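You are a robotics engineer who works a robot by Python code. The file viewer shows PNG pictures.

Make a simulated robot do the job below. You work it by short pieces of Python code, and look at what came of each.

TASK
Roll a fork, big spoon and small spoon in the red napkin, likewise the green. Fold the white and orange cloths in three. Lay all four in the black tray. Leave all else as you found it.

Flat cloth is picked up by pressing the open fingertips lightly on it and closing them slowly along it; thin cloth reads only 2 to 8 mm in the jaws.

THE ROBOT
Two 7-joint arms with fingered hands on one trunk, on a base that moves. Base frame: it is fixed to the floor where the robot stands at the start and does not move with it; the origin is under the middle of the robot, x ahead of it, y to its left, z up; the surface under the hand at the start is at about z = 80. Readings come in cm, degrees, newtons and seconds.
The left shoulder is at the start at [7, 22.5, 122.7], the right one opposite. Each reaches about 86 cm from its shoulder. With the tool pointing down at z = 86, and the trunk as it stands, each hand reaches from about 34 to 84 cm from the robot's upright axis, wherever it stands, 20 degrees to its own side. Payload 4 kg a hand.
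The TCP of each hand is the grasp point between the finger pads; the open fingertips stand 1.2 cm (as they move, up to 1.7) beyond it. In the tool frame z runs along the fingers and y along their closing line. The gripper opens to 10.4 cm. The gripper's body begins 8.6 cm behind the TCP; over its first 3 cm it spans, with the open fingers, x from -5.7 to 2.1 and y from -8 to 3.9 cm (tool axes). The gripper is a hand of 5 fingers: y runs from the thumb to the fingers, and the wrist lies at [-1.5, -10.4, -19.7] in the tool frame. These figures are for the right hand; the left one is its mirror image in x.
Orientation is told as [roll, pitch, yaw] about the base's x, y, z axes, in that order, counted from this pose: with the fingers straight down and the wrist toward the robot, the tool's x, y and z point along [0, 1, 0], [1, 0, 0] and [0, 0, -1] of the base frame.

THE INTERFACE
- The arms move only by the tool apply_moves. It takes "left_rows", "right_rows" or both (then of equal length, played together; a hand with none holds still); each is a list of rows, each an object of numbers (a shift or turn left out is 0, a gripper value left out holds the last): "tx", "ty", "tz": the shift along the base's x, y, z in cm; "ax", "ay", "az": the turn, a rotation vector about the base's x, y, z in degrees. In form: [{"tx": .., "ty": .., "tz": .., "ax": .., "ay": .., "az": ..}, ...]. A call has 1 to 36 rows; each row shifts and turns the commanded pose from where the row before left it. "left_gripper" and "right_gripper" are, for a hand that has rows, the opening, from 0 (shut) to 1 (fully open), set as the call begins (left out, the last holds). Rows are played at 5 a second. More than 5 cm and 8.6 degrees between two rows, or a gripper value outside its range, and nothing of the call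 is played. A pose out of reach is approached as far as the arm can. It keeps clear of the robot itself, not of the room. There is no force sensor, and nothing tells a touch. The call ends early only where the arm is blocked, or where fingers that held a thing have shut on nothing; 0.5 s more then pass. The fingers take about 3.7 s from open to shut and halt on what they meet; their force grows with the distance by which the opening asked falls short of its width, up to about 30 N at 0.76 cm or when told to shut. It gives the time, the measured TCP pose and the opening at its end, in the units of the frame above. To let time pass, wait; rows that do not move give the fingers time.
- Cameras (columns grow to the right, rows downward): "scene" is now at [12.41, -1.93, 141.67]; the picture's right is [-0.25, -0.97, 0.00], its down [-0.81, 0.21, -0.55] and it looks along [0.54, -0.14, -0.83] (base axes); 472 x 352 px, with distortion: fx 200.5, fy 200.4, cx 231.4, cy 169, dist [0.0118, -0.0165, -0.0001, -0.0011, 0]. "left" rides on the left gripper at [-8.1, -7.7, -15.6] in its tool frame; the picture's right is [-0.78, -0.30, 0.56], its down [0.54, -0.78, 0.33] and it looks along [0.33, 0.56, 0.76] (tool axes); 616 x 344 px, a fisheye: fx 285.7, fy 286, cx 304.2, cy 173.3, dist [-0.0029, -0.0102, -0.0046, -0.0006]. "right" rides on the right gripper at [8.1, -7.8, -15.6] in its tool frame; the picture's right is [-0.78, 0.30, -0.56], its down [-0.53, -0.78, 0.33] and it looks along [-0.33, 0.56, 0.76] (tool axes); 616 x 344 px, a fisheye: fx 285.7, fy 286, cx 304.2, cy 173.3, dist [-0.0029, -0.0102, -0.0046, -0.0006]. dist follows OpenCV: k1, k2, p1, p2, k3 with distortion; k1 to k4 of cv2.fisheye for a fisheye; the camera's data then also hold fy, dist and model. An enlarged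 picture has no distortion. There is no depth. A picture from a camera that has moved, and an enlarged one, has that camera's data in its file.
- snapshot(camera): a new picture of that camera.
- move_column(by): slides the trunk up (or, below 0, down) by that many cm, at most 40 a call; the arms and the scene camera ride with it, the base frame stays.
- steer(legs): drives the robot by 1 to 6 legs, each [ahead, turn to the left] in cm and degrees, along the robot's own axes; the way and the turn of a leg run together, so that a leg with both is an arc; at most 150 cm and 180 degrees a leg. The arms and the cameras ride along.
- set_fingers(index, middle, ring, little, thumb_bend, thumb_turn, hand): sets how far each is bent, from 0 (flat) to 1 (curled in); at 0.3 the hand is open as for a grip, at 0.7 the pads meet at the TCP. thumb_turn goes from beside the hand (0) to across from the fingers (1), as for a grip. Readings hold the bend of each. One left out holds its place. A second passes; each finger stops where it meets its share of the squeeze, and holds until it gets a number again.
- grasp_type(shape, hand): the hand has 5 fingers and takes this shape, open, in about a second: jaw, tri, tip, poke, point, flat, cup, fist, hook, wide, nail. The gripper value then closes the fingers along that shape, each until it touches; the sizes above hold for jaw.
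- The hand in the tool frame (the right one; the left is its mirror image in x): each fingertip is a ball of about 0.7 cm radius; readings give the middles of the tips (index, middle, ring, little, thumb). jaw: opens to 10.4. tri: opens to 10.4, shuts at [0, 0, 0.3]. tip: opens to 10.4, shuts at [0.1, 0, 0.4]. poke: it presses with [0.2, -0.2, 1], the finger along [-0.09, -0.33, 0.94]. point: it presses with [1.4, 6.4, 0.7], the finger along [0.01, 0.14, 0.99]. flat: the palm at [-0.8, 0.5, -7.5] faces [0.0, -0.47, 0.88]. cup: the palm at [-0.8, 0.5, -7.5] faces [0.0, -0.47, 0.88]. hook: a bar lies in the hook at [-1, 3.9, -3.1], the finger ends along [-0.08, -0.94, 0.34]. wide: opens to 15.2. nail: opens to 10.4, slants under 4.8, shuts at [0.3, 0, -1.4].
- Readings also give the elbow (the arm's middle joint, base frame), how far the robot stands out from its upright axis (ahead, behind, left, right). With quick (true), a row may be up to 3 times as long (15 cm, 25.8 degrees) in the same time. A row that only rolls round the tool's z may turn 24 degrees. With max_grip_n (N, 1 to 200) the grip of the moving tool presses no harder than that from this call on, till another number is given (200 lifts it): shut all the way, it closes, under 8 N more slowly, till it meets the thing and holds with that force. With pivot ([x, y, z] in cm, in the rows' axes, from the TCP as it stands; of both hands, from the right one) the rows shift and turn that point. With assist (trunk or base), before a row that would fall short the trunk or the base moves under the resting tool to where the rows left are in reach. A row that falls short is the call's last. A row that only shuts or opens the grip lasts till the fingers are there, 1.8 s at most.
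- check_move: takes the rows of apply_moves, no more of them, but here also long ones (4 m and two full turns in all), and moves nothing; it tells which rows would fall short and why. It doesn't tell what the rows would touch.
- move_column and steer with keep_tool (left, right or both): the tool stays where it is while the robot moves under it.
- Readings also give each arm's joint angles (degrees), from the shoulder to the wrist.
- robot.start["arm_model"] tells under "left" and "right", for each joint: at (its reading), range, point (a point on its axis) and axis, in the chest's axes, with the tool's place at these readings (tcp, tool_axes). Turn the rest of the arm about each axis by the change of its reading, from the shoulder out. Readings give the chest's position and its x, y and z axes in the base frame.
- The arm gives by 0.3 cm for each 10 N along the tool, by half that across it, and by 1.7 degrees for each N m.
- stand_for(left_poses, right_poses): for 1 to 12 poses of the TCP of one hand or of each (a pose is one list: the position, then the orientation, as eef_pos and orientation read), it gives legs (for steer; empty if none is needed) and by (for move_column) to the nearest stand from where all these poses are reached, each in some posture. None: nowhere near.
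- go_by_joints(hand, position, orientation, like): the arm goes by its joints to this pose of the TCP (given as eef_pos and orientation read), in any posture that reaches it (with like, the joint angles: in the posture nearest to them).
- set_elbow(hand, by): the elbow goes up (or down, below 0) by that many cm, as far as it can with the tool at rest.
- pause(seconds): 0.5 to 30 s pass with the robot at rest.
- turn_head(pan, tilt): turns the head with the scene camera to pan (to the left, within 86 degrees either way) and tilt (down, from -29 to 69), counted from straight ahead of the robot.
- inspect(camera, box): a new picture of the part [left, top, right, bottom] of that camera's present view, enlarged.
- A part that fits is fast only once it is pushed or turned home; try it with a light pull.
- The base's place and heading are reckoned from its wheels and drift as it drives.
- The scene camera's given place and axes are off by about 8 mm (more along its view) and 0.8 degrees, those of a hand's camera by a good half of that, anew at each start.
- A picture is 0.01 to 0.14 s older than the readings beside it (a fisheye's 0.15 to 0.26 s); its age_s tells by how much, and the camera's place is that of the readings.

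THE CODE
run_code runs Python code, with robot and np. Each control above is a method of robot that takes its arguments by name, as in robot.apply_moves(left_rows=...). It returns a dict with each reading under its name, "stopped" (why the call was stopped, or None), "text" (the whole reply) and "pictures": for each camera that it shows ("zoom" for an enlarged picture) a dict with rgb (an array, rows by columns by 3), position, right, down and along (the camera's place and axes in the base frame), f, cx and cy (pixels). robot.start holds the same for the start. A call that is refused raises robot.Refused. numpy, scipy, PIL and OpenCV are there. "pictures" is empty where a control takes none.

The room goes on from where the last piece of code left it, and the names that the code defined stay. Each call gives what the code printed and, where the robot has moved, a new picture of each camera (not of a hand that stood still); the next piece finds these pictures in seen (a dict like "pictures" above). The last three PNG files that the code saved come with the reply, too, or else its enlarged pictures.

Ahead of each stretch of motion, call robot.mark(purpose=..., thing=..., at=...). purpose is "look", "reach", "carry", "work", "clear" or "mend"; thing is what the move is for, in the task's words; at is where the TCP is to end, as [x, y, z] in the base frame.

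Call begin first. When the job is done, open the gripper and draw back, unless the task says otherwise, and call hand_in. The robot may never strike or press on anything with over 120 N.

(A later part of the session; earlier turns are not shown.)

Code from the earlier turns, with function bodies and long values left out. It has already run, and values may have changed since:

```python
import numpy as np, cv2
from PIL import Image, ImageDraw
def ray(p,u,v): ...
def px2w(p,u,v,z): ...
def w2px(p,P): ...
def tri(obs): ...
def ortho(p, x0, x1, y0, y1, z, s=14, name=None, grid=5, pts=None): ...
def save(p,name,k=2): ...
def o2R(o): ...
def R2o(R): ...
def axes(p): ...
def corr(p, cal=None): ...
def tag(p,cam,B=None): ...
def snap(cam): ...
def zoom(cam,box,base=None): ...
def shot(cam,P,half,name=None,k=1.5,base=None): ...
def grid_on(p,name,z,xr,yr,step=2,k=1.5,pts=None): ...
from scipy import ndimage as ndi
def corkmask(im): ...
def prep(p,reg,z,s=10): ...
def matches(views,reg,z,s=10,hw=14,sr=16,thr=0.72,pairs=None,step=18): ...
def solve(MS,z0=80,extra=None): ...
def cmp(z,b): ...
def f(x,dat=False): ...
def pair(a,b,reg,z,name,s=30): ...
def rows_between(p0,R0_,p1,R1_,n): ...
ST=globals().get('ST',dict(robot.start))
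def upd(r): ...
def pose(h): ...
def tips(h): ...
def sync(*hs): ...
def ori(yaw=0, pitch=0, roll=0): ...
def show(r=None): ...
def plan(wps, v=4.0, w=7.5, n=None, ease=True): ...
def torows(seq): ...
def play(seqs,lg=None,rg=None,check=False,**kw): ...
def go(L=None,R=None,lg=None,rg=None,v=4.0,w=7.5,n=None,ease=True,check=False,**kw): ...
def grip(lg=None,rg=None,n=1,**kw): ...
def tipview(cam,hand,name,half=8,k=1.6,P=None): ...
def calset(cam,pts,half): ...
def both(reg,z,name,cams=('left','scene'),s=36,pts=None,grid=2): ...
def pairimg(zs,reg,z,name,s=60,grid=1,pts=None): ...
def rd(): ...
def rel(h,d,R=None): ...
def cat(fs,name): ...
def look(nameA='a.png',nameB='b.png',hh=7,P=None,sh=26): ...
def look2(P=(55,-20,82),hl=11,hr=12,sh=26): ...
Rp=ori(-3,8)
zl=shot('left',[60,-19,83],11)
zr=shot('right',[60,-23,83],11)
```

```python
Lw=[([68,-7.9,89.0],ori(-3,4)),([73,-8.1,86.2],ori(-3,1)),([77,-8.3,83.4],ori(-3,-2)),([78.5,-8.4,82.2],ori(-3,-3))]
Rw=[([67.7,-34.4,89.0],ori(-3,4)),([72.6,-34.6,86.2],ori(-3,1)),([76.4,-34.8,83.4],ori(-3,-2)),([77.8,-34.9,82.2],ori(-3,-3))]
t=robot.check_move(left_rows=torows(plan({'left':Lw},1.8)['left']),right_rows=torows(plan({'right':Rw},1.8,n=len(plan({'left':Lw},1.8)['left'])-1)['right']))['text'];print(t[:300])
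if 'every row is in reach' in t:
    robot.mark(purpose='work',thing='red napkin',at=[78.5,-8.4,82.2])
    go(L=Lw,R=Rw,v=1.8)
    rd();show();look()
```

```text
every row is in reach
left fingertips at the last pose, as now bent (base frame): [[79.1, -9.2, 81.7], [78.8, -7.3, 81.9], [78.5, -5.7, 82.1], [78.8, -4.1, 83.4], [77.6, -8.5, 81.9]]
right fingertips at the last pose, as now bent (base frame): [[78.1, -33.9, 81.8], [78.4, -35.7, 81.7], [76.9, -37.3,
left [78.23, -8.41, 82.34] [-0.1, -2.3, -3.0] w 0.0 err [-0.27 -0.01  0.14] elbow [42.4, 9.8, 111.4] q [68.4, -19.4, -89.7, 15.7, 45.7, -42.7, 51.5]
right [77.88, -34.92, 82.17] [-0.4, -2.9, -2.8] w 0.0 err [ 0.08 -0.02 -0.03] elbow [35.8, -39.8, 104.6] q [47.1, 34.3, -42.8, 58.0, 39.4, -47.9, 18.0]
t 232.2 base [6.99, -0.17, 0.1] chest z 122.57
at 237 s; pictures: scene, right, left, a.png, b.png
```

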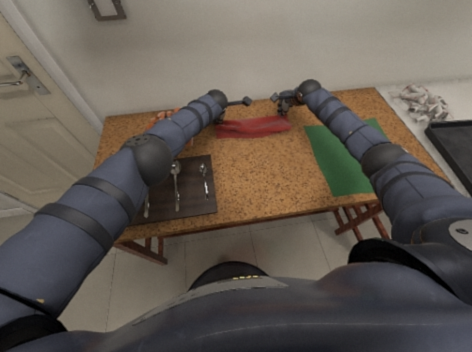

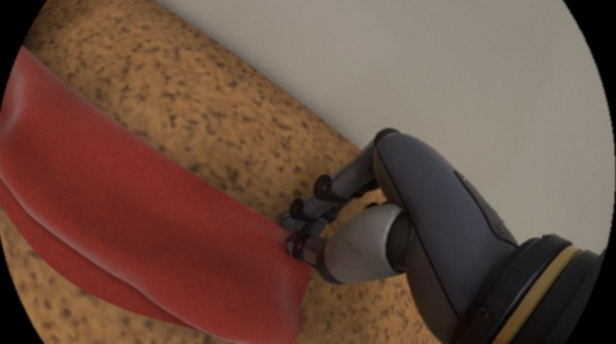

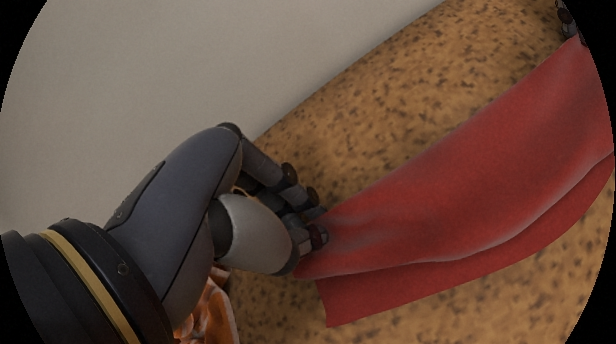

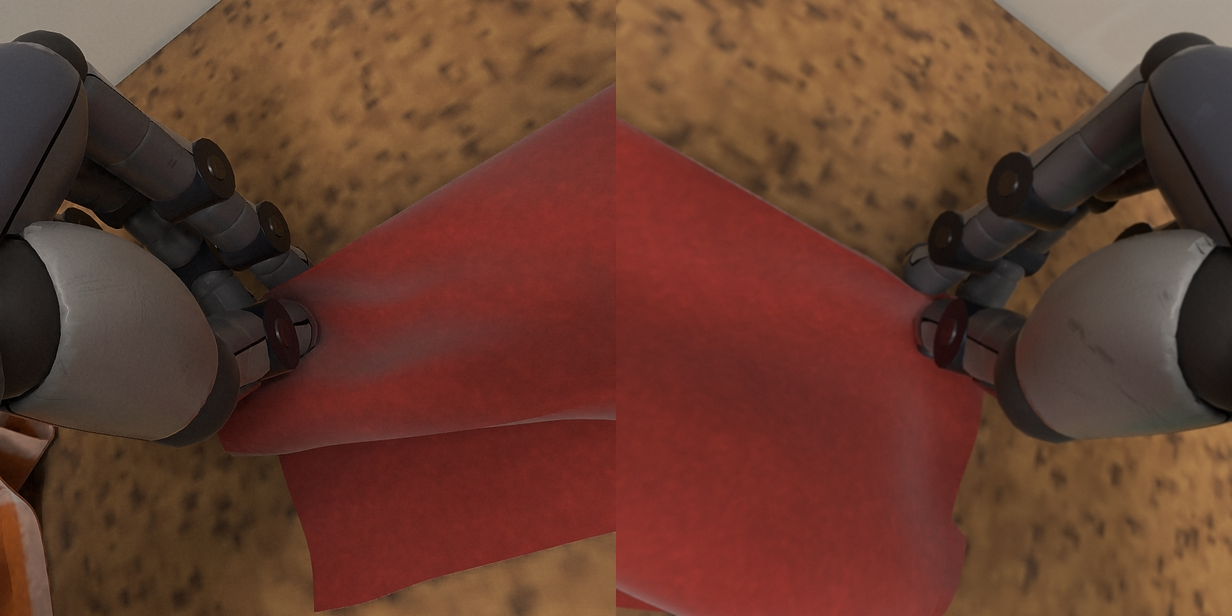

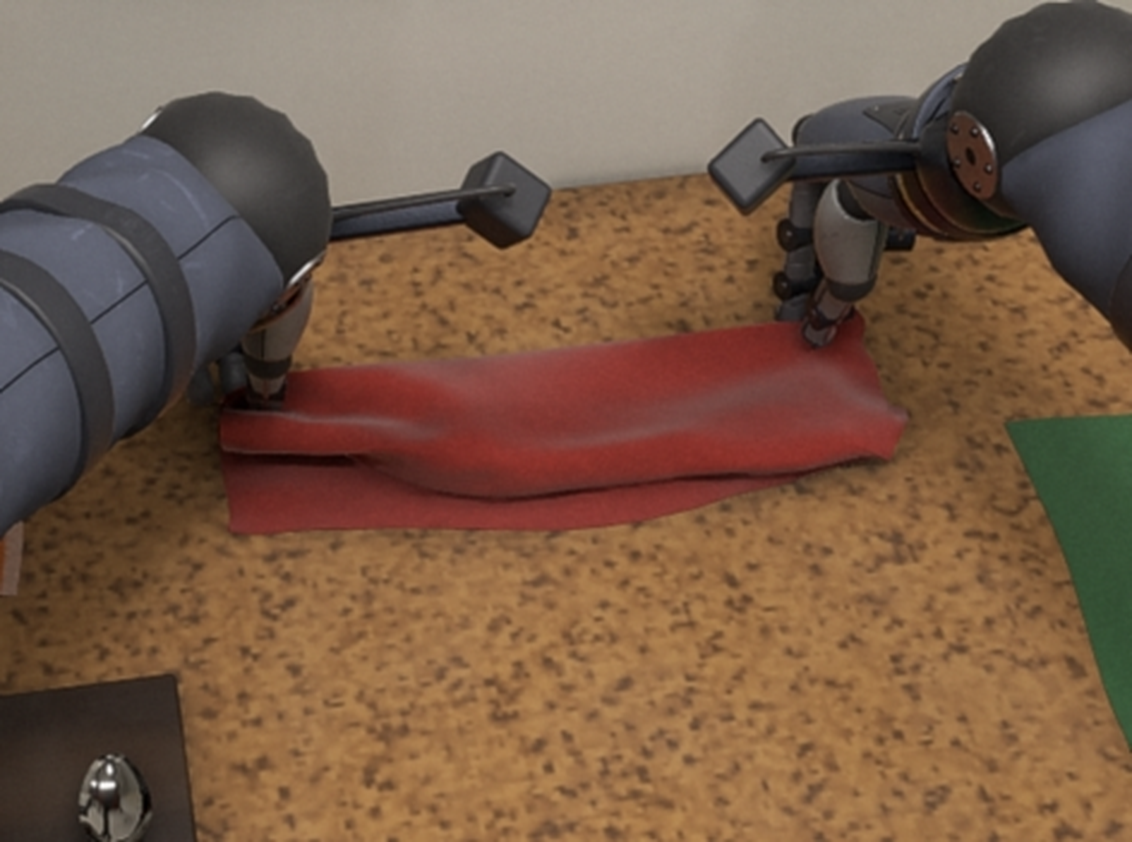

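```python
def top3(reg,z,P,half=20,s=28,pts=None):
    zz=shot('scene',P,half);ortho(zz,*reg,z,s=s,name='a.png',grid=2,pts=pts);return zz
zz=top3((64,86,-42,0),80.8,[75,-21,80.5],pts=list(tips('left'))+list(tips('right')))
zl=shot('left',[74,-18,81],11);zr=shot('right',[74,-25,81],11)
I1=ortho(zl,66,82,-36,-4,80.8,s=22,name='l.png',grid=2);ortho(zr,66,82,-38,-6,80.8,s=22,name='r.png',grid=2)
cat(['l.png','r.png'],'b.png');Image.open('a.png').save('c.png')
```

```text
at 243 s; pictures: r.png, b.png, c.png
```

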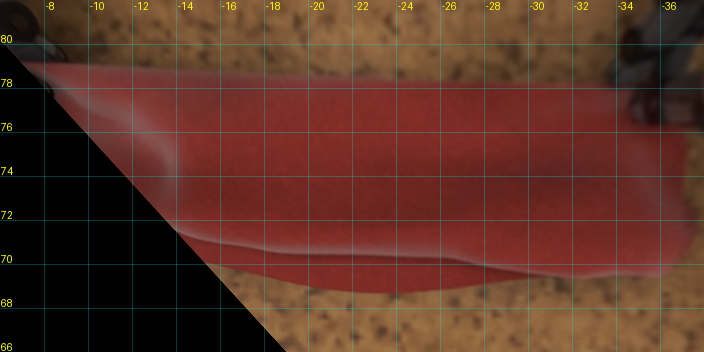

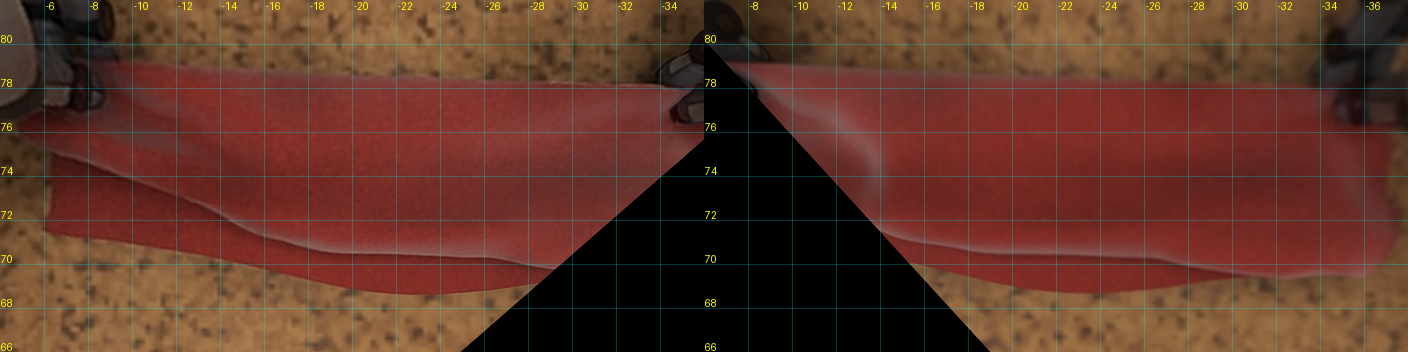

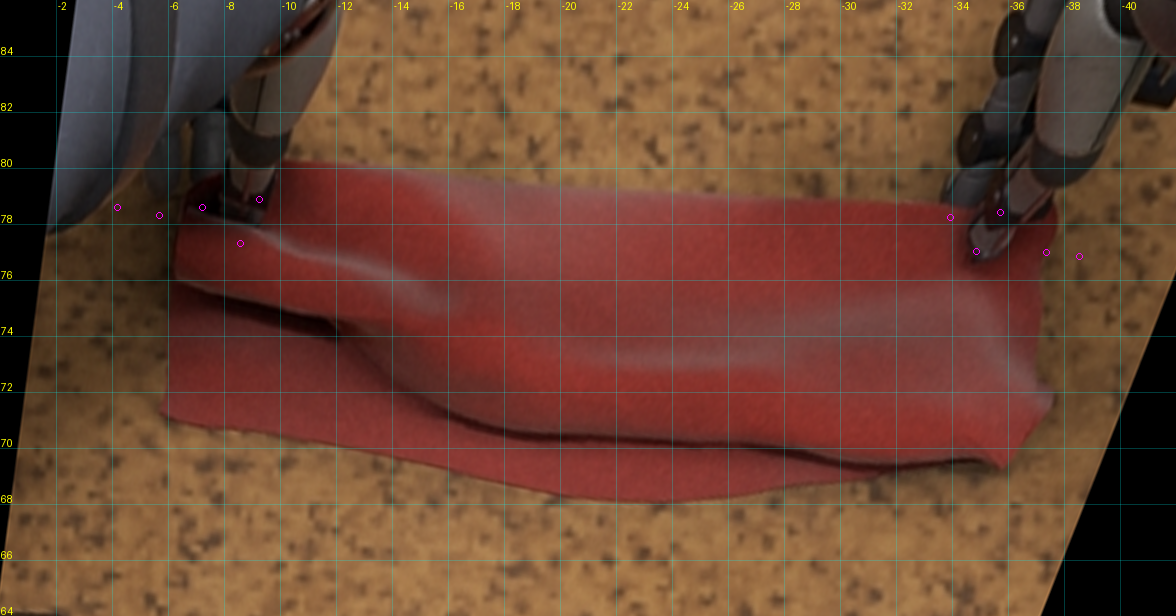

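```python
def sweep(pa,pb,reg,zs,s=20,win=(1.0,2.5),lo=0.06,hi=0.35):
    C=[]
    for z in zs:
        f=[]
        for p in(pa,pb):
            im=ortho(p,*reg,z,s=s).astype(np.float32);m=im.sum(-1)>0
            g=np.log(im.mean(-1)+5);g=cv2.GaussianBlur(g,(0,0),lo*s)-cv2.GaussianBlur(g,(0,0),hi*s)
            m=ndi.minimum_filter(m.astype(np.uint8),int(hi*s*5))>0
            f.append(g*m)
        bl=lambda a:cv2.GaussianBlur(a.astype(np.float32),(0,0),sigmaX=win[1]*s/2.5,sigmaY=win[0]*s/2.5)
        C.append(bl(f[0]*f[1])/np.sqrt(bl(f[0]**2)*bl(f[1]**2)+1e-14))
    C=np.array(C);return np.array(zs)[C.argmax(0)],C.max(0)
def multi(cam,Ps,half):
    return [shot(cam,P,half) for P in Ps]
zl=shot('left',[74,-20,81],6.5);zr=shot('right',[74,-22,81],6.5)
reg=(67,81,-30,-12)
H,Cq=sweep(zl,zr,reg,np.arange(79.8,84,0.05))
col=cv2.applyColorMap(np.clip((H-80)/3.5*255,0,255).astype(np.uint8),cv2.COLORMAP_JET)[...,::-1]*(Cq>0.45)[...,None]
Image.fromarray(col.astype(np.uint8)).resize((720,560)).save('h.png')
a=Image.fromarray(zl['rgb']);b=Image.fromarray(zr['rgb']);cat([a,b],'b.png')
for y in(-16,-20,-24): print(y,[ (x,round(float(H[int((81-x)*20),int((-12-y)*20)]),1),round(float(Cq[int((81-x)*20),int((-12-y)*20)]),1)) for x in range(68,80)])
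```

```text
-16 [(68, 79.9, 0.2), (69, 79.9, 0.3), (70, 81.8, 0.3), (71, 81.9, 0.5), (72, 81.8, 0.2), (73, 81.9, 0.4), (74, 81.4, 0.3), (75, 83.8, 0.2), (76, 83.6, 0.3), (77, 82.7, 0.5), (78, 81.2, 0.3), (79, 80.1, 0.5)]
-20 [(68, 80.0, 1.0), (69, 80.0, 1.0), (70, 81.4, 0.9), (71, 81.5, 1.0), (72, 82.6, 0.6), (73, 82.8, 0.6), (74, 83.0, 0.4), (75, 83.0, 0.5), (76, 83.0, 0.6), (77, 82.7, 0.5), (78, 80.4, 0.5), (79, 80.1, 0.8)]
-24 [(68, 80.0, 0.9), (69, 80.0, 0.9), (70, 81.2, 1.0), (71, 81.1, 1.0), (72, 82.1, 0.8), (73, 81.9, 0.5), (74, 81.8, 0.5), (75, 82.1, 0.5), (76, 82.4, 0.5), (77, 83.8, 0.3), (78, 80.2, 0.5), (79, 80.0, 0.9)]
at 247 s; pictures: h.png, b.png
```

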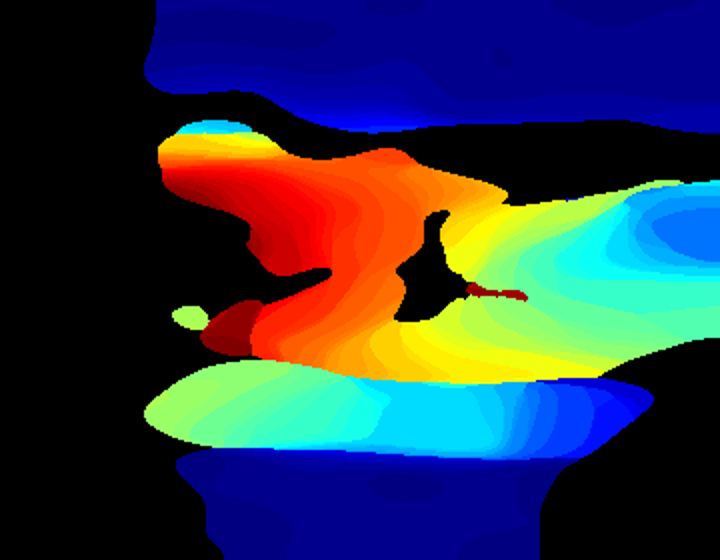

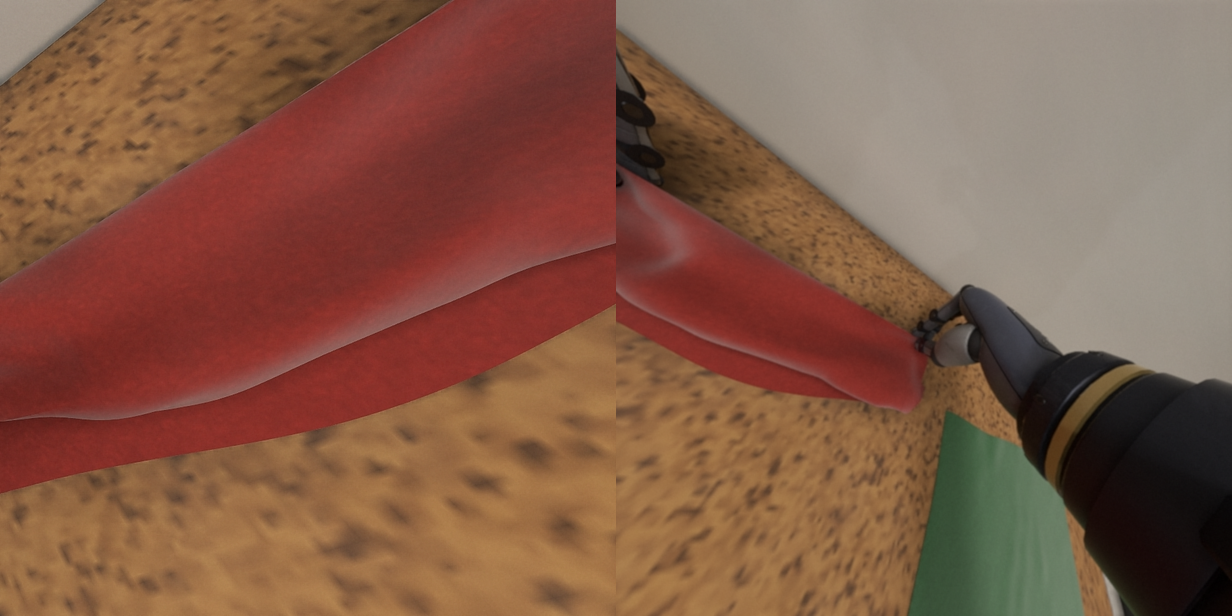

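```python
def zpts(cam,Ps,base=None,mar=4):
    base=base or snap(cam);uv=w2px(base,np.array(Ps,float));uv=uv[uv[:,0]>-5e3]
    Hh,Ww=base['rgb'].shape[:2]
    l,t=np.maximum(uv.min(0)-mar,0);r,b=np.minimum(uv.max(0)+mar,[Ww-1,Hh-1])
    if r-l<8 or b-t<8: return None
    return zoom(cam,[int(l),int(t),int(r),int(b)],base)
def boxpts(reg,z0,z1): return [[x,y,z] for x in reg[:2] for y in reg[2:] for z in(z0,z1)]
def hmap(reg,zs,cams=('left','right','scene'),tile=7,s=16,name='h.png',zr=(80,84),k=2,win=(0.9,2.0)):
    B={c:snap(c) for c in cams};Hs=[];Cs=[]
    ys=np.linspace(reg[3],reg[2],int(np.ceil((reg[3]-reg[2])/tile))+1)
    for y1,y0 in zip(ys[:-1],ys[1:]):
        r=(reg[0],reg[1],y0-1.5,y1+1.5);Z={c:zpts(c,boxpts(r,zs[0],zs[-1]),B[c]) for c in cams};Z={c:v for c,v in Z.items() if v is not None}
        C=[]
        for z in zs:
            f=[]
            for p in Z.values():
                im=ortho(p,*r,z,s=s).astype(np.float32);m=im.min(-1)>0
                g=np.log(im.mean(-1)+5);g=cv2.GaussianBlur(g,(0,0),0.09*s)-cv2.GaussianBlur(g,(0,0),0.35*s)
                g=np.clip(g,-0.03,0.03)
                f.append(g*(ndi.minimum_filter(m.astype(np.uint8),int(1.5*s))>0))
            bl=lambda a:cv2.GaussianBlur(a.astype(np.float32),(0,0),sigmaX=win[1]*s/2.5,sigmaY=win[0]*s/2.5)
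            v=[bl(a*a) for a in f];cc=[bl(f[i]*f[j])/np.sqrt(v[i]*v[j]+1e-13) for i in range(len(f)) for j in range(i)]
            C.append(np.sum(np.maximum(cc,0)**2,0)**.5)
        C=np.array(C);c0=int(1.5*s);c1=c0+int(round((y1-y0)*s))
        Hs.append(np.array(zs)[C.argmax(0)][:,c0:c1]);Cs.append(C.max(0)[:,c0:c1])
    H=np.hstack(Hs);Cq=np.hstack(Cs)
    col=cv2.applyColorMap(np.clip((H-zr[0])/(zr[1]-zr[0])*255,0,255).astype(np.uint8),cv2.COLORMAP_JET)[...,::-1]*(Cq>0.4)[...,None]
    I=Image.fromarray(col.astype(np.uint8)).resize((H.shape[1]*k,H.shape[0]*k),Image.NEAREST);d=ImageDraw.Draw(I,'RGBA')
    for x in np.arange(np.ceil(reg[0]/2)*2,reg[1],2): r_=(reg[1]-x)*s*k;d.line([(0,r_),(I.width,r_)],fill=(255,255,255,70));d.text((1,r_-11),'%g'%x,fill='white')
    for y in np.arange(np.ceil(reg[2]/2)*2,reg[3],2): c_=(reg[3]-y)*s*k;d.line([(c_,0),(c_,I.height)],fill=(255,255,255,70));d.text((c_+2,0),'%g'%y,fill='white')
    I.save(name);return H,Cq
show()
H,Cq=hmap((67,81,-39,-4),np.arange(79.8,85,0.08),zr=(80,84.5))
```

```text
left [78.23, -8.41, 82.34] [-0.1, -2.3, -3.0] w 0.0 err [-0.27 -0.01  0.14] elbow [42.4, 9.8, 111.4] q [68.4, -19.4, -89.7, 15.7, 45.7, -42.7, 51.5]
right [77.88, -34.92, 82.17] [-0.4, -2.9, -2.8] w 0.0 err [ 0.08 -0.02 -0.03] elbow [35.8, -39.8, 104.6] q [47.1, 34.3, -42.8, 58.0, 39.4, -47.9, 18.0]
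t 232.2 base [6.99, -0.17, 0.1] chest z 122.57
at 247 s; pictures: h.png
```

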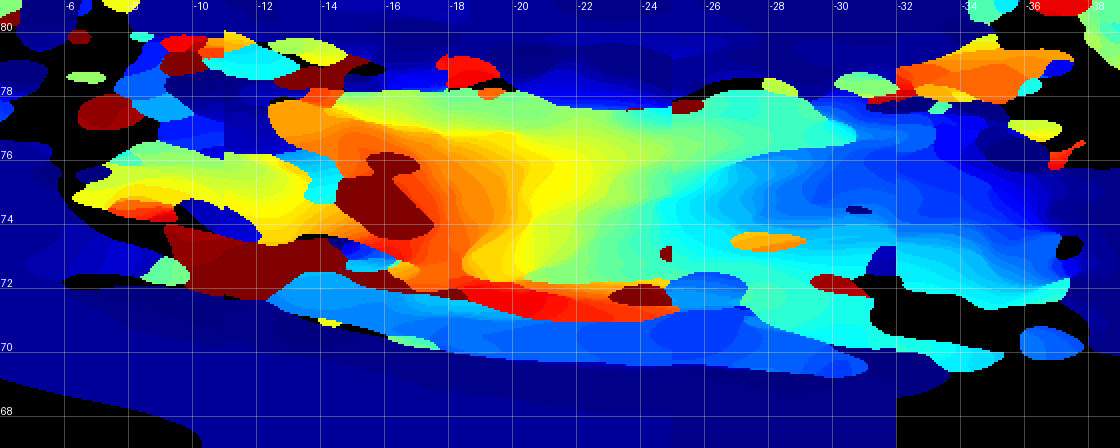

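```python
def reach(L=None,R=None,v=4.0,w=7.5):
    wps={}
    if L is not None: wps['left']=L
    if R is not None: wps['right']=R
    s=plan(wps,v,w);t=robot.check_move(**{h+'_rows':torows(x)[:36] for h,x in s.items()})['text']
    ok='every row is in reach' in t
    print(len(next(iter(s.values())))-1,'rows',('ok' if ok else t[:900]));return ok
L1=[([83,-8.6,82.3],ori(-3,-22))];R1=[([82.6,-35.1,82.3],ori(-3,-22))]
L2=[([81.8,-8.5,85],ori(-3,-30)),([79,-8.4,86.2],ori(-3,-38)),([76.5,-8.3,85.2],ori(-3,-44))]
R2=[([81.3,-35.1,85],ori(-3,-30)),([78.4,-35,86.2],ori(-3,-38)),([75.8,-34.9,85.2],ori(-3,-44))]
reach(L1+L2,R1+R2,1.6)
```

```text
10 rows left hand would fall short: row 1, 2 (row 1: the arm would meet the robot's body; short by 1.1 cm and 3.0 degrees; another posture of the arm reaches the last pose; with assist the robot looks for a place from which the rows are in reach)
left fingertips at the last pose, as now bent (base frame): [[77.1, -9.1, 85.3], [76.9, -7.2, 85.3], [76.5, -5.5, 85.1], [75.9, -3.9, 86.3], [75.9, -8.4, 84.4]]
right fingertips at the last pose, as now bent (base frame): [[76.4, -33.9, 85.1], [76.6, -35.7, 85.2], [70.8, -37.1, 89.6], [70.4, -38.3, 90.0], [75.5, -34.9, 84.4]]
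at 247 s; pictures: scene
```

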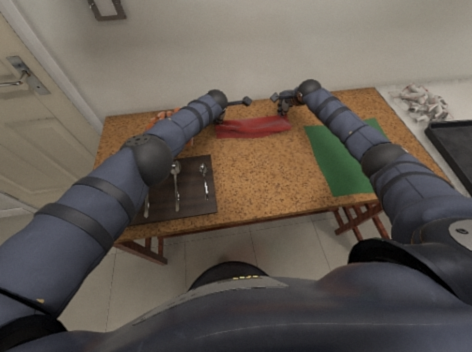

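```python
for yw,p0,x0,xe,pe in[(-3,-14,79.0,82.5,-26),(-8,-14,79.0,82.5,-26),(-8,-16,78.7,82.5,-30),(-12,-14,79,82.5,-26)]:
    L1=[([x0,-8.4,82.5],ori((yw-3)/2,p0)),([xe,-8.4,82.6],ori(yw,pe))];R1=[([x0-.5,-34.9,82.5],ori(-3,p0)),([xe-.4,-34.9,82.6],ori(-3,pe))]
    L2=[([81.3,-8.3,85],ori(yw,-34)),([78.6,-8.3,86.2],ori(yw,-40)),([76.2,-8.3,85.2],ori(yw,-44))]
    R2=[([80.8,-34.9,85],ori(-3,-34)),([78.0,-34.9,86.2],ori(-3,-40)),([75.5,-34.9,85.2],ori(-3,-44))]
    print(yw,p0,end=' ')
    if reach(L1+L2,R1+R2,1.6): break
```

```text
-3 -14 11 rows ok
at 247 s; pictures: scene
```

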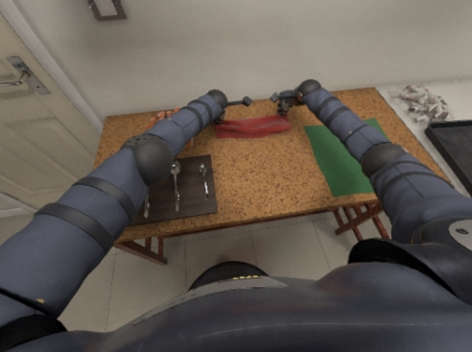

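```python
robot.mark(purpose='work',thing='red napkin',at=[78.6,-8.3,86.2])
go(L=L1+L2[:2],R=R1+R2[:2],v=1.6)
rd();show();look(P=[77,-21,82])
zz=top3((66,88,-42,0),80.6,[77,-21,80.5],pts=list(tips('left'))+list(tips('right')));Image.open('a.png').save('c.png')
_=look(P=[77,-21,82])
```

```text
left [78.35, -8.28, 86.29] [0.2, -39.8, -3.1] w 0.0 err [-0.25  0.02  0.09] elbow [42.2, 18.8, 105.8] q [59.4, -3.2, -93.8, 52.9, -21.1, -55.9, 104.4]
right [78.0, -34.89, 86.1] [0.0, -39.9, -3.2] w 0.0 err [ 0.    0.01 -0.1 ] elbow [26.4, -37.9, 96.1] q [20.8, 29.0, -16.2, 75.7, -4.1, -16.8, 37.5]
t 249.3 base [7.0, -0.17, 0.1] chest z 122.63
at 249 s; pictures: scene, right, left, c.png, a.png, b.png
```

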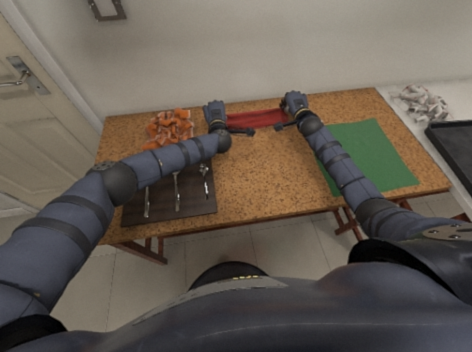

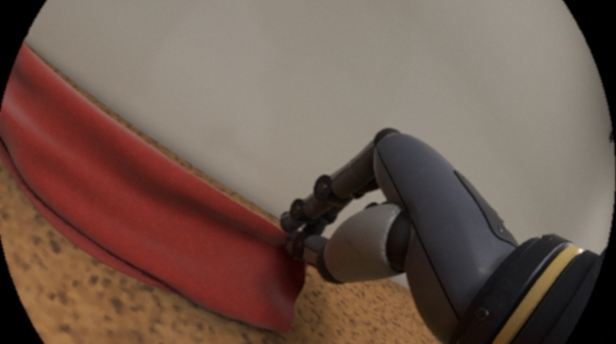

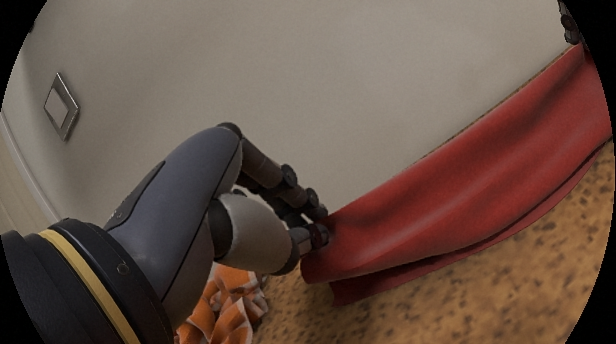

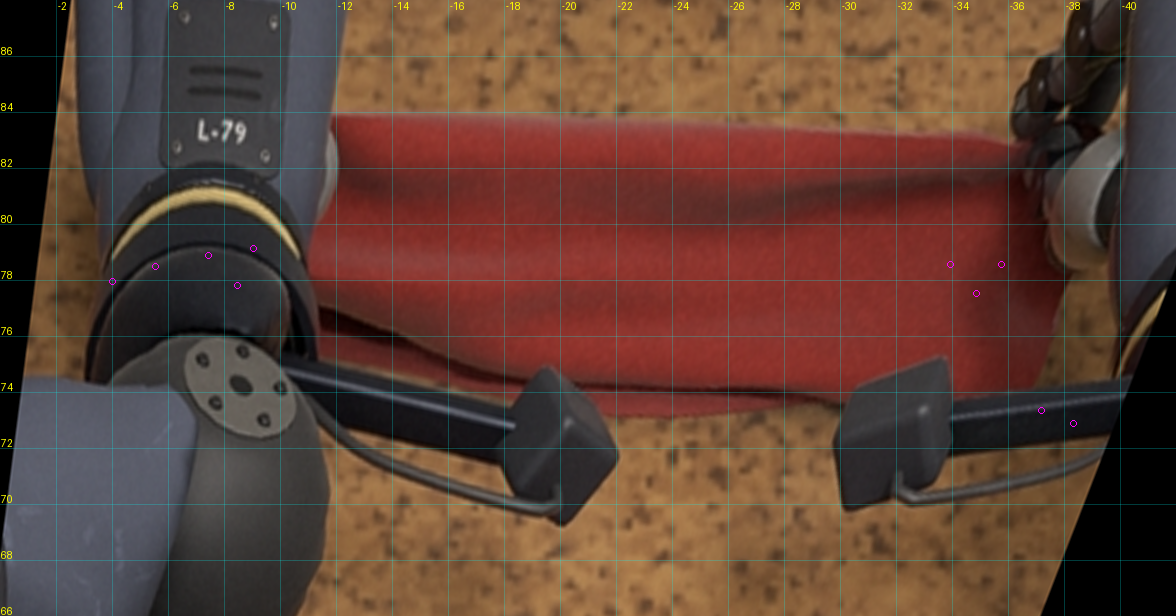

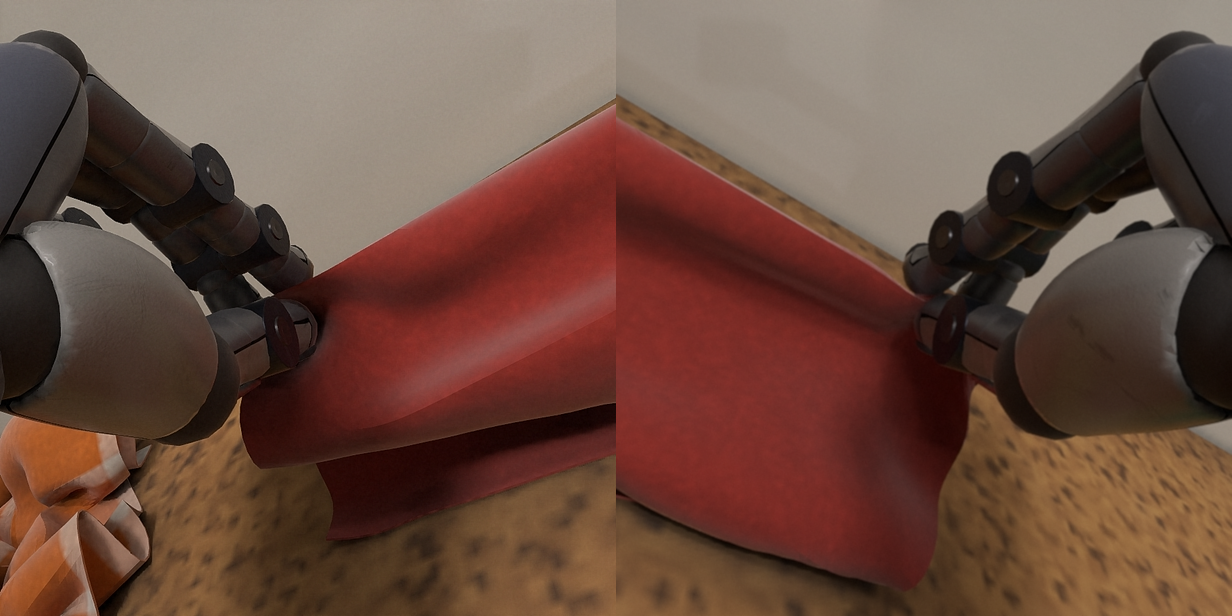

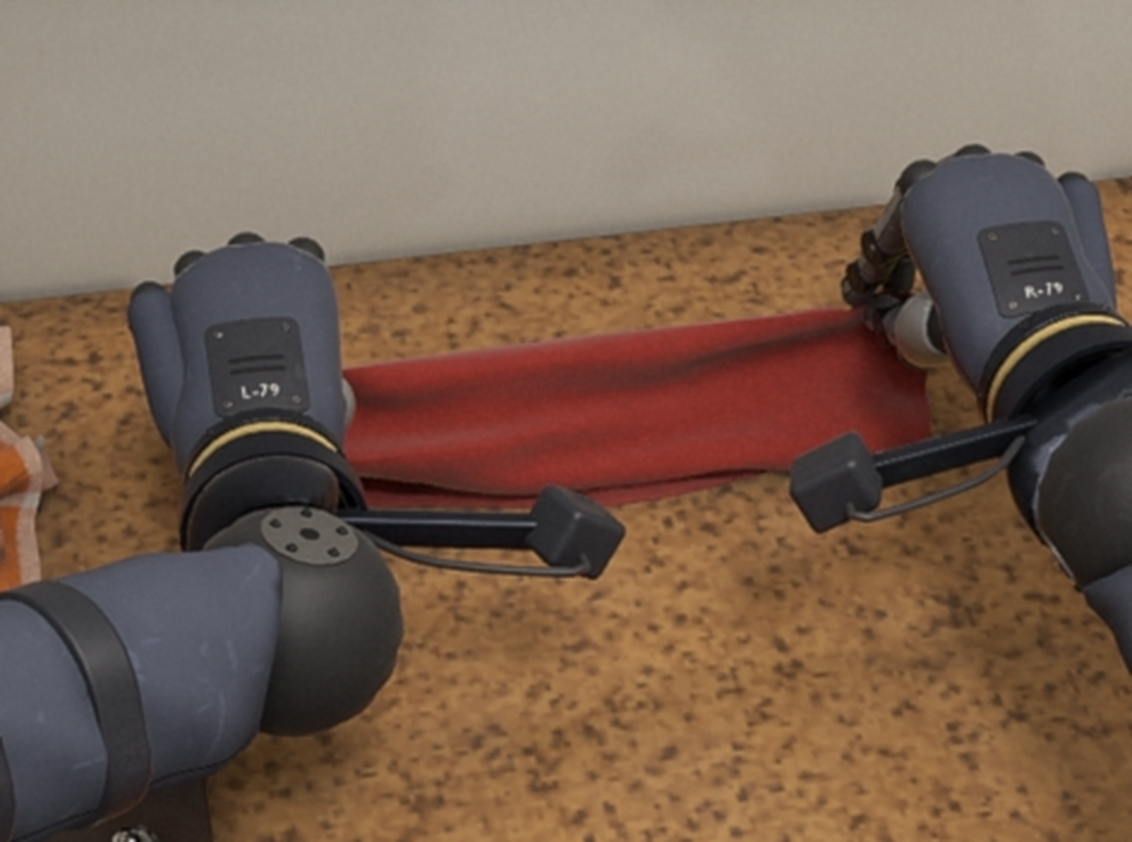

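```python
L3=[([76.2,-8.3,85.3],ori(-3,-44)),([74.8,-8.3,83.8],ori(-3,-48))];R3=[([75.5,-34.9,85.2],ori(-3,-44)),([73.8,-34.9,83.5],ori(-3,-48))]
if reach(L3,R3,1.4):
    robot.mark(purpose='work',thing='red napkin',at=[74.8,-8.3,83.8])
    go(L=L3,R=R3,v=1.4)
    rd();show()
    zz=top3((66,88,-42,0),80.6,[77,-21,80.5],pts=list(tips('left'))+list(tips('right')));Image.open('a.png').save('c.png')
    _=look(P=[77,-21,82])
```

```text
5 rows ok
left [74.52, -8.36, 83.96] [-0.4, -47.6, -2.9] w 0.0 err [-0.28 -0.06  0.16] elbow [39.8, 19.5, 102.2] q [51.9, -2.1, -94.5, 55.8, -37.5, -62.5, 112.6]
right [73.79, -34.9, 83.44] [0.0, -48.1, -3.0] w 0.0 err [-0.01  0.   -0.06] elbow [21.3, -33.7, 92.4] q [9.4, 20.1, -2.5, 77.6, -14.8, -2.3, 35.2]
t 250.7 base [7.0, -0.17, 0.1] chest z 122.66
at 251 s; pictures: scene, right, left, c.png, a.png, b.png
```

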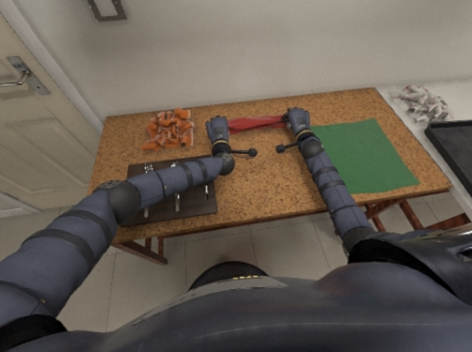

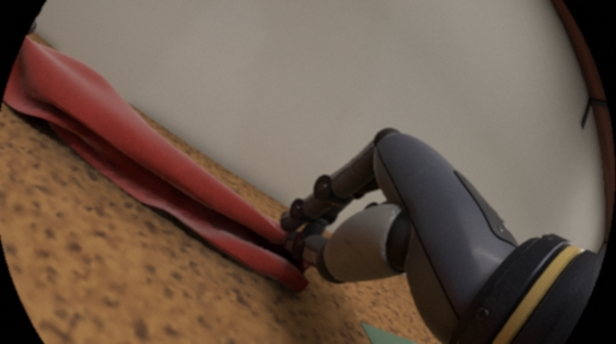

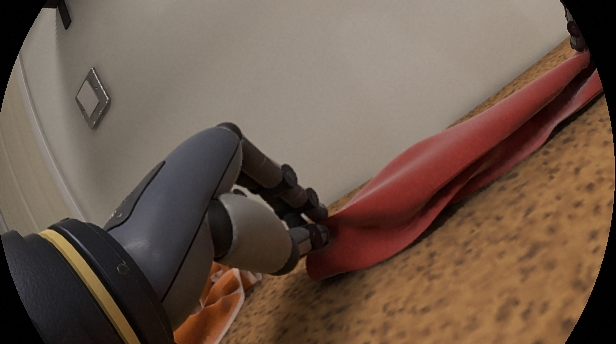

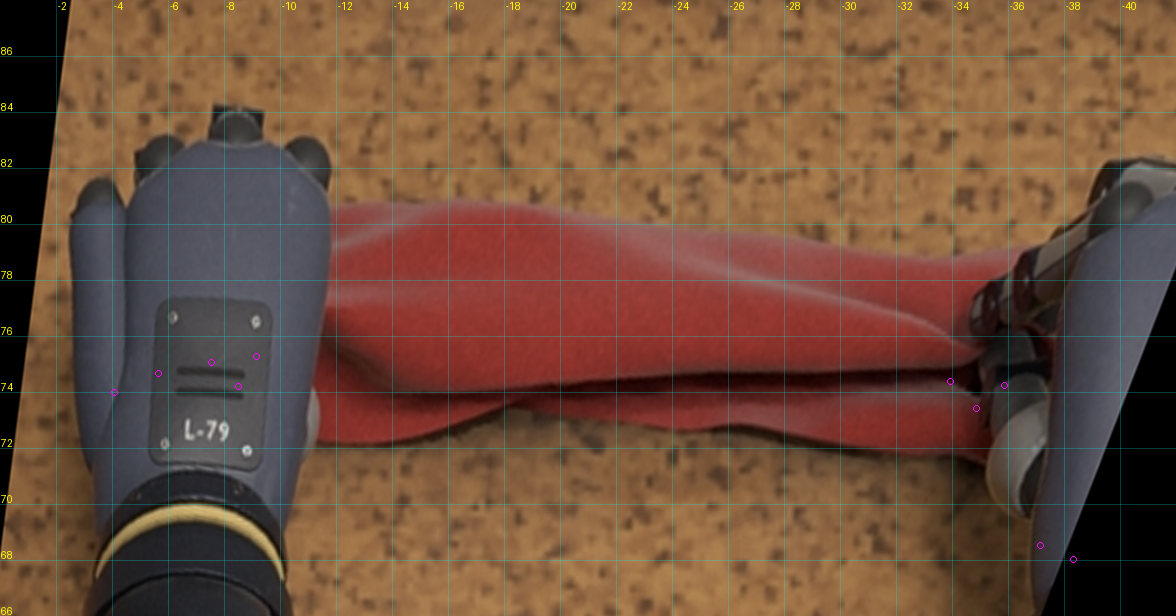

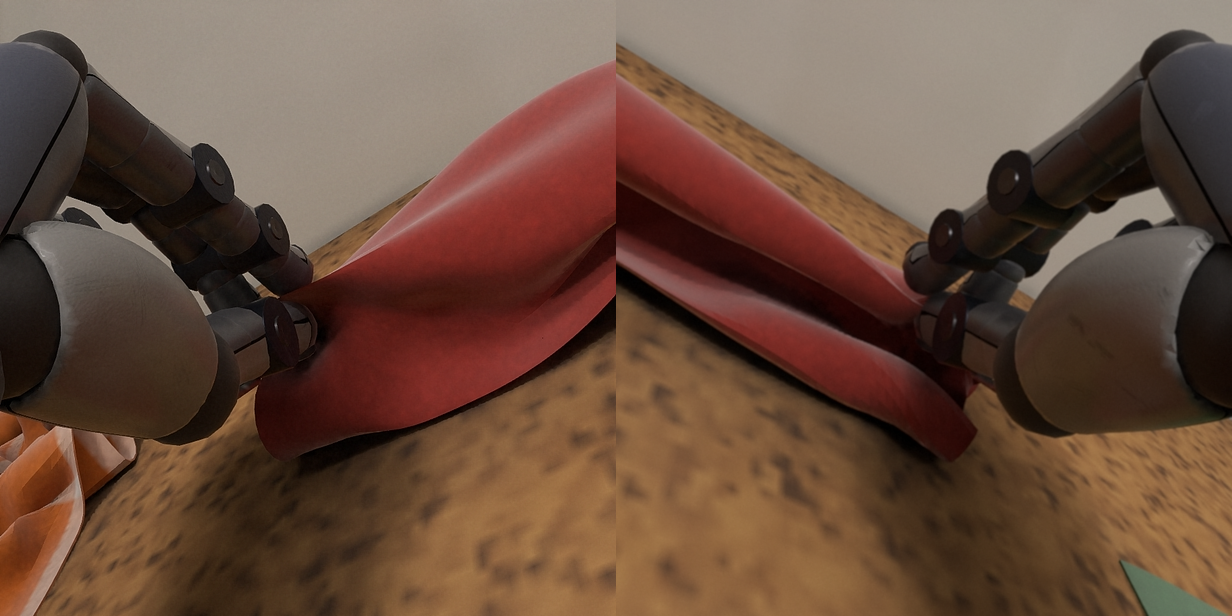

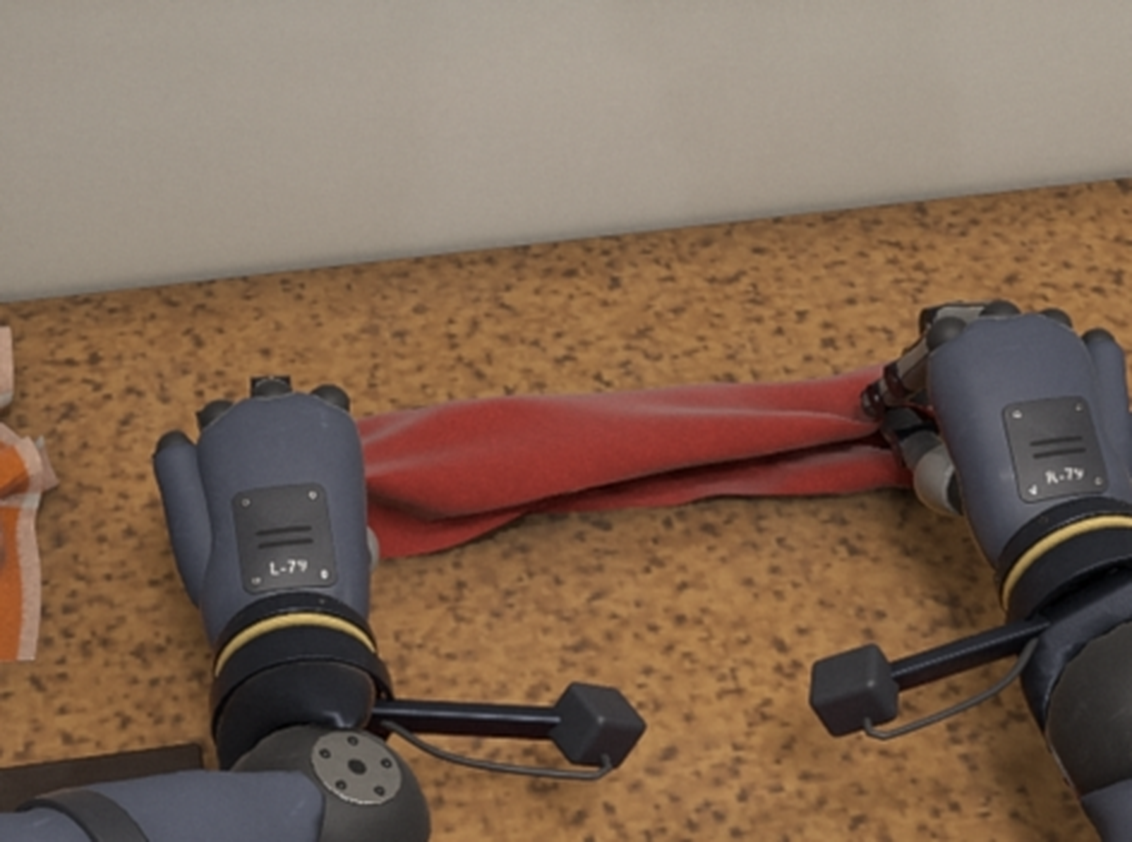

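```python
robot.mark(purpose='clear',thing='red napkin',at=[70,-4,90])
go(L=[([74.6,-8.3,83.9],ori(-3,-48))],R=[([73.6,-34.9,83.6],ori(-3,-48))],lg=0.17,rg=0.17,n=3)
go(L=[([73.3,-7.6,86.0],ori(-3,-46)),([69,-4,90.5],ori(-3,-35))],R=[([72.3,-35.5,85.7],ori(-3,-46)),([68,-36,90.5],ori(-3,-35))],v=2.4)
rd();show()
zz=top3((66,88,-42,0),81,[77,-21,80.5]);Image.open('a.png').save('c.png')
zl=zpts('left',boxpts((70,82,-30,-4),80,84));zr=zpts('right',boxpts((70,82,-39,-12),80,84))
cat([Image.fromarray(zl['rgb']),Image.fromarray(zr['rgb'])],'a.png')
_=shot('scene',[76,-21,81],22,'b.png',2.2)
```

```text
left [68.84, -3.99, 90.54] [0.2, -34.6, -3.3] w 1.82 err [-0.16  0.01  0.04] elbow [41.2, 28.4, 104.7] q [56.6, 13.4, -88.0, 90.9, -15.0, -74.3, 90.1]
right [68.01, -36.0, 90.38] [-0.4, -35.0, -3.1] w 1.87 err [ 0.01  0.   -0.12] elbow [18.2, -44.5, 98.3] q [4.7, 42.8, -11.6, 103.7, 2.9, -32.6, 42.0]
t 254.6 base [6.99, -0.17, 0.1] chest z 122.57
at 255 s; pictures: scene, right, left, c.png, a.png, b.png
```

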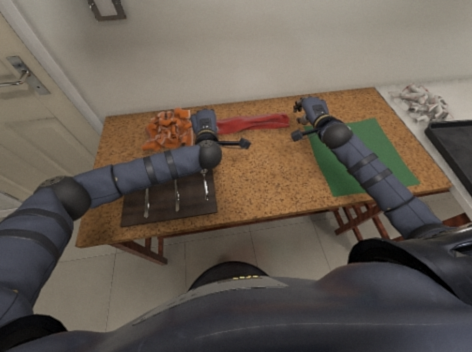

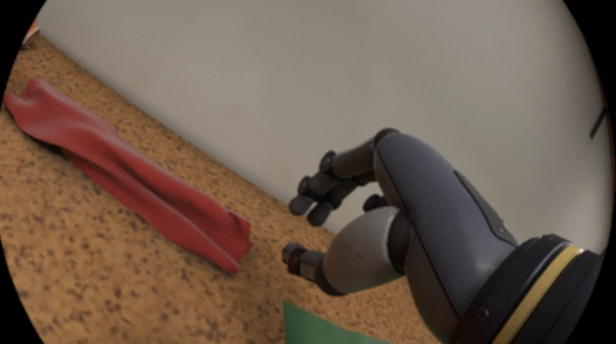

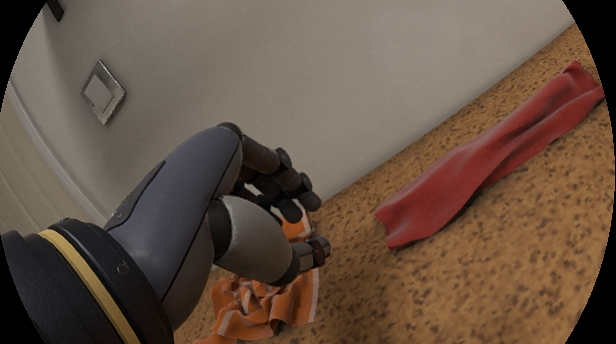

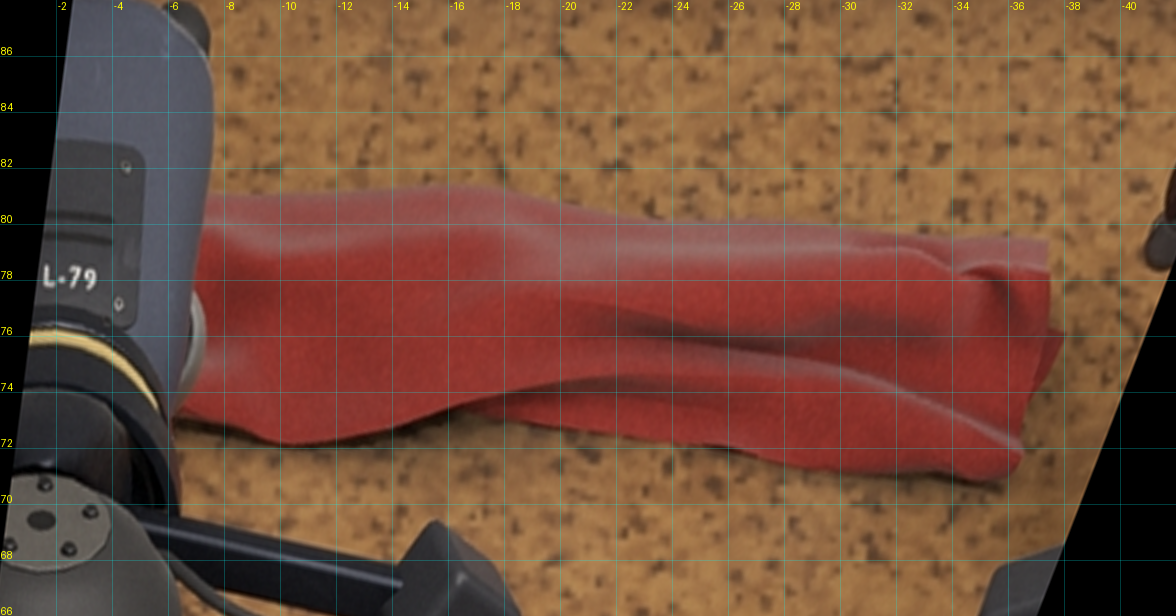

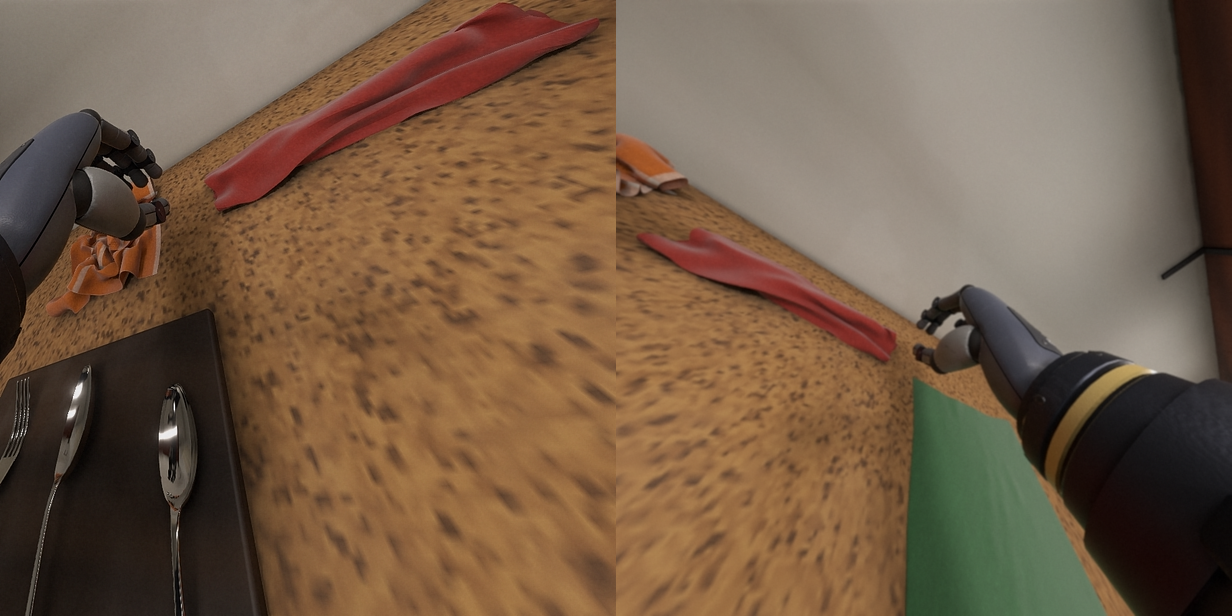

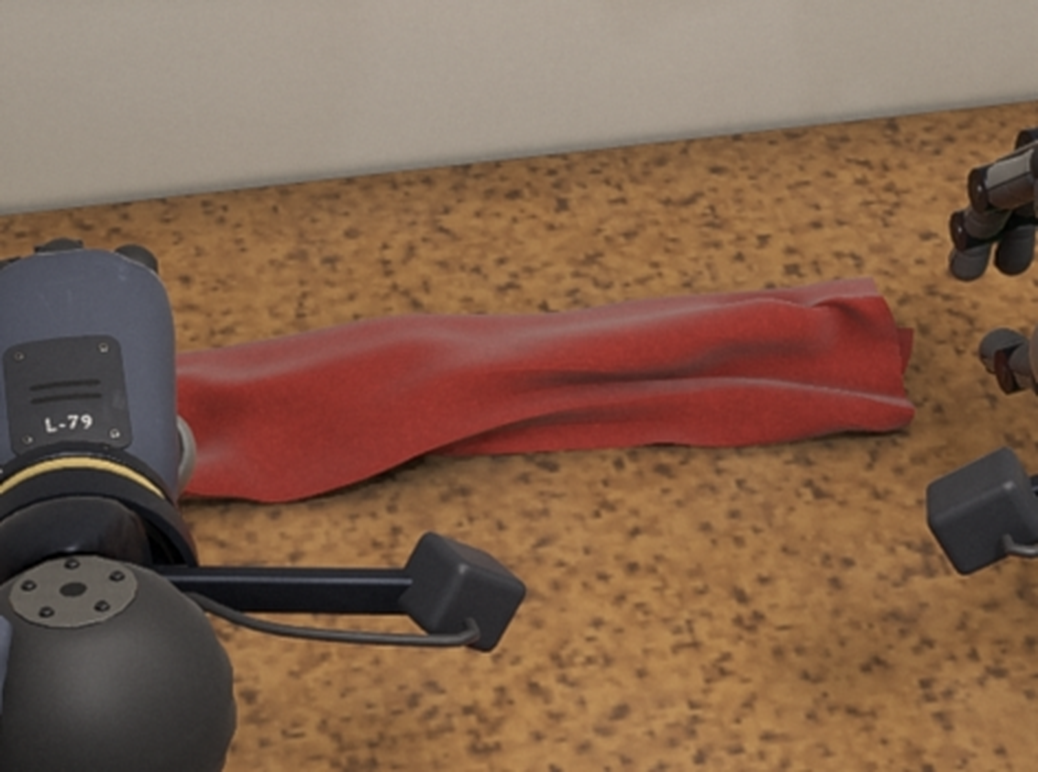

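```python
zg=shot('scene',[55,-57,80],26)
ortho(zg,32,78,-80,-34,80.2,s=20,name='a.png',grid=2)
zb=shot('scene',[54,11,81],18)
ortho(zb,40,68,-4,28,81.8,s=28,name='b.png',grid=2)
zl=zpts('left',boxpts((52,66,-2,24),81,83))
ortho(zl,48,68,-4,26,81.8,s=28,name='c.png',grid=2)
print(ST['right_fingertips'])
```

```text
[[0.78, 1.58, 0.43], [-0.88, 1.6, 0.39], [-2.49, -0.7, -5.61], [-3.63, -0.81, -6.18], [-0.01, -1.75, 0.32]]
at 255 s; pictures: a.png, b.png, c.png
```

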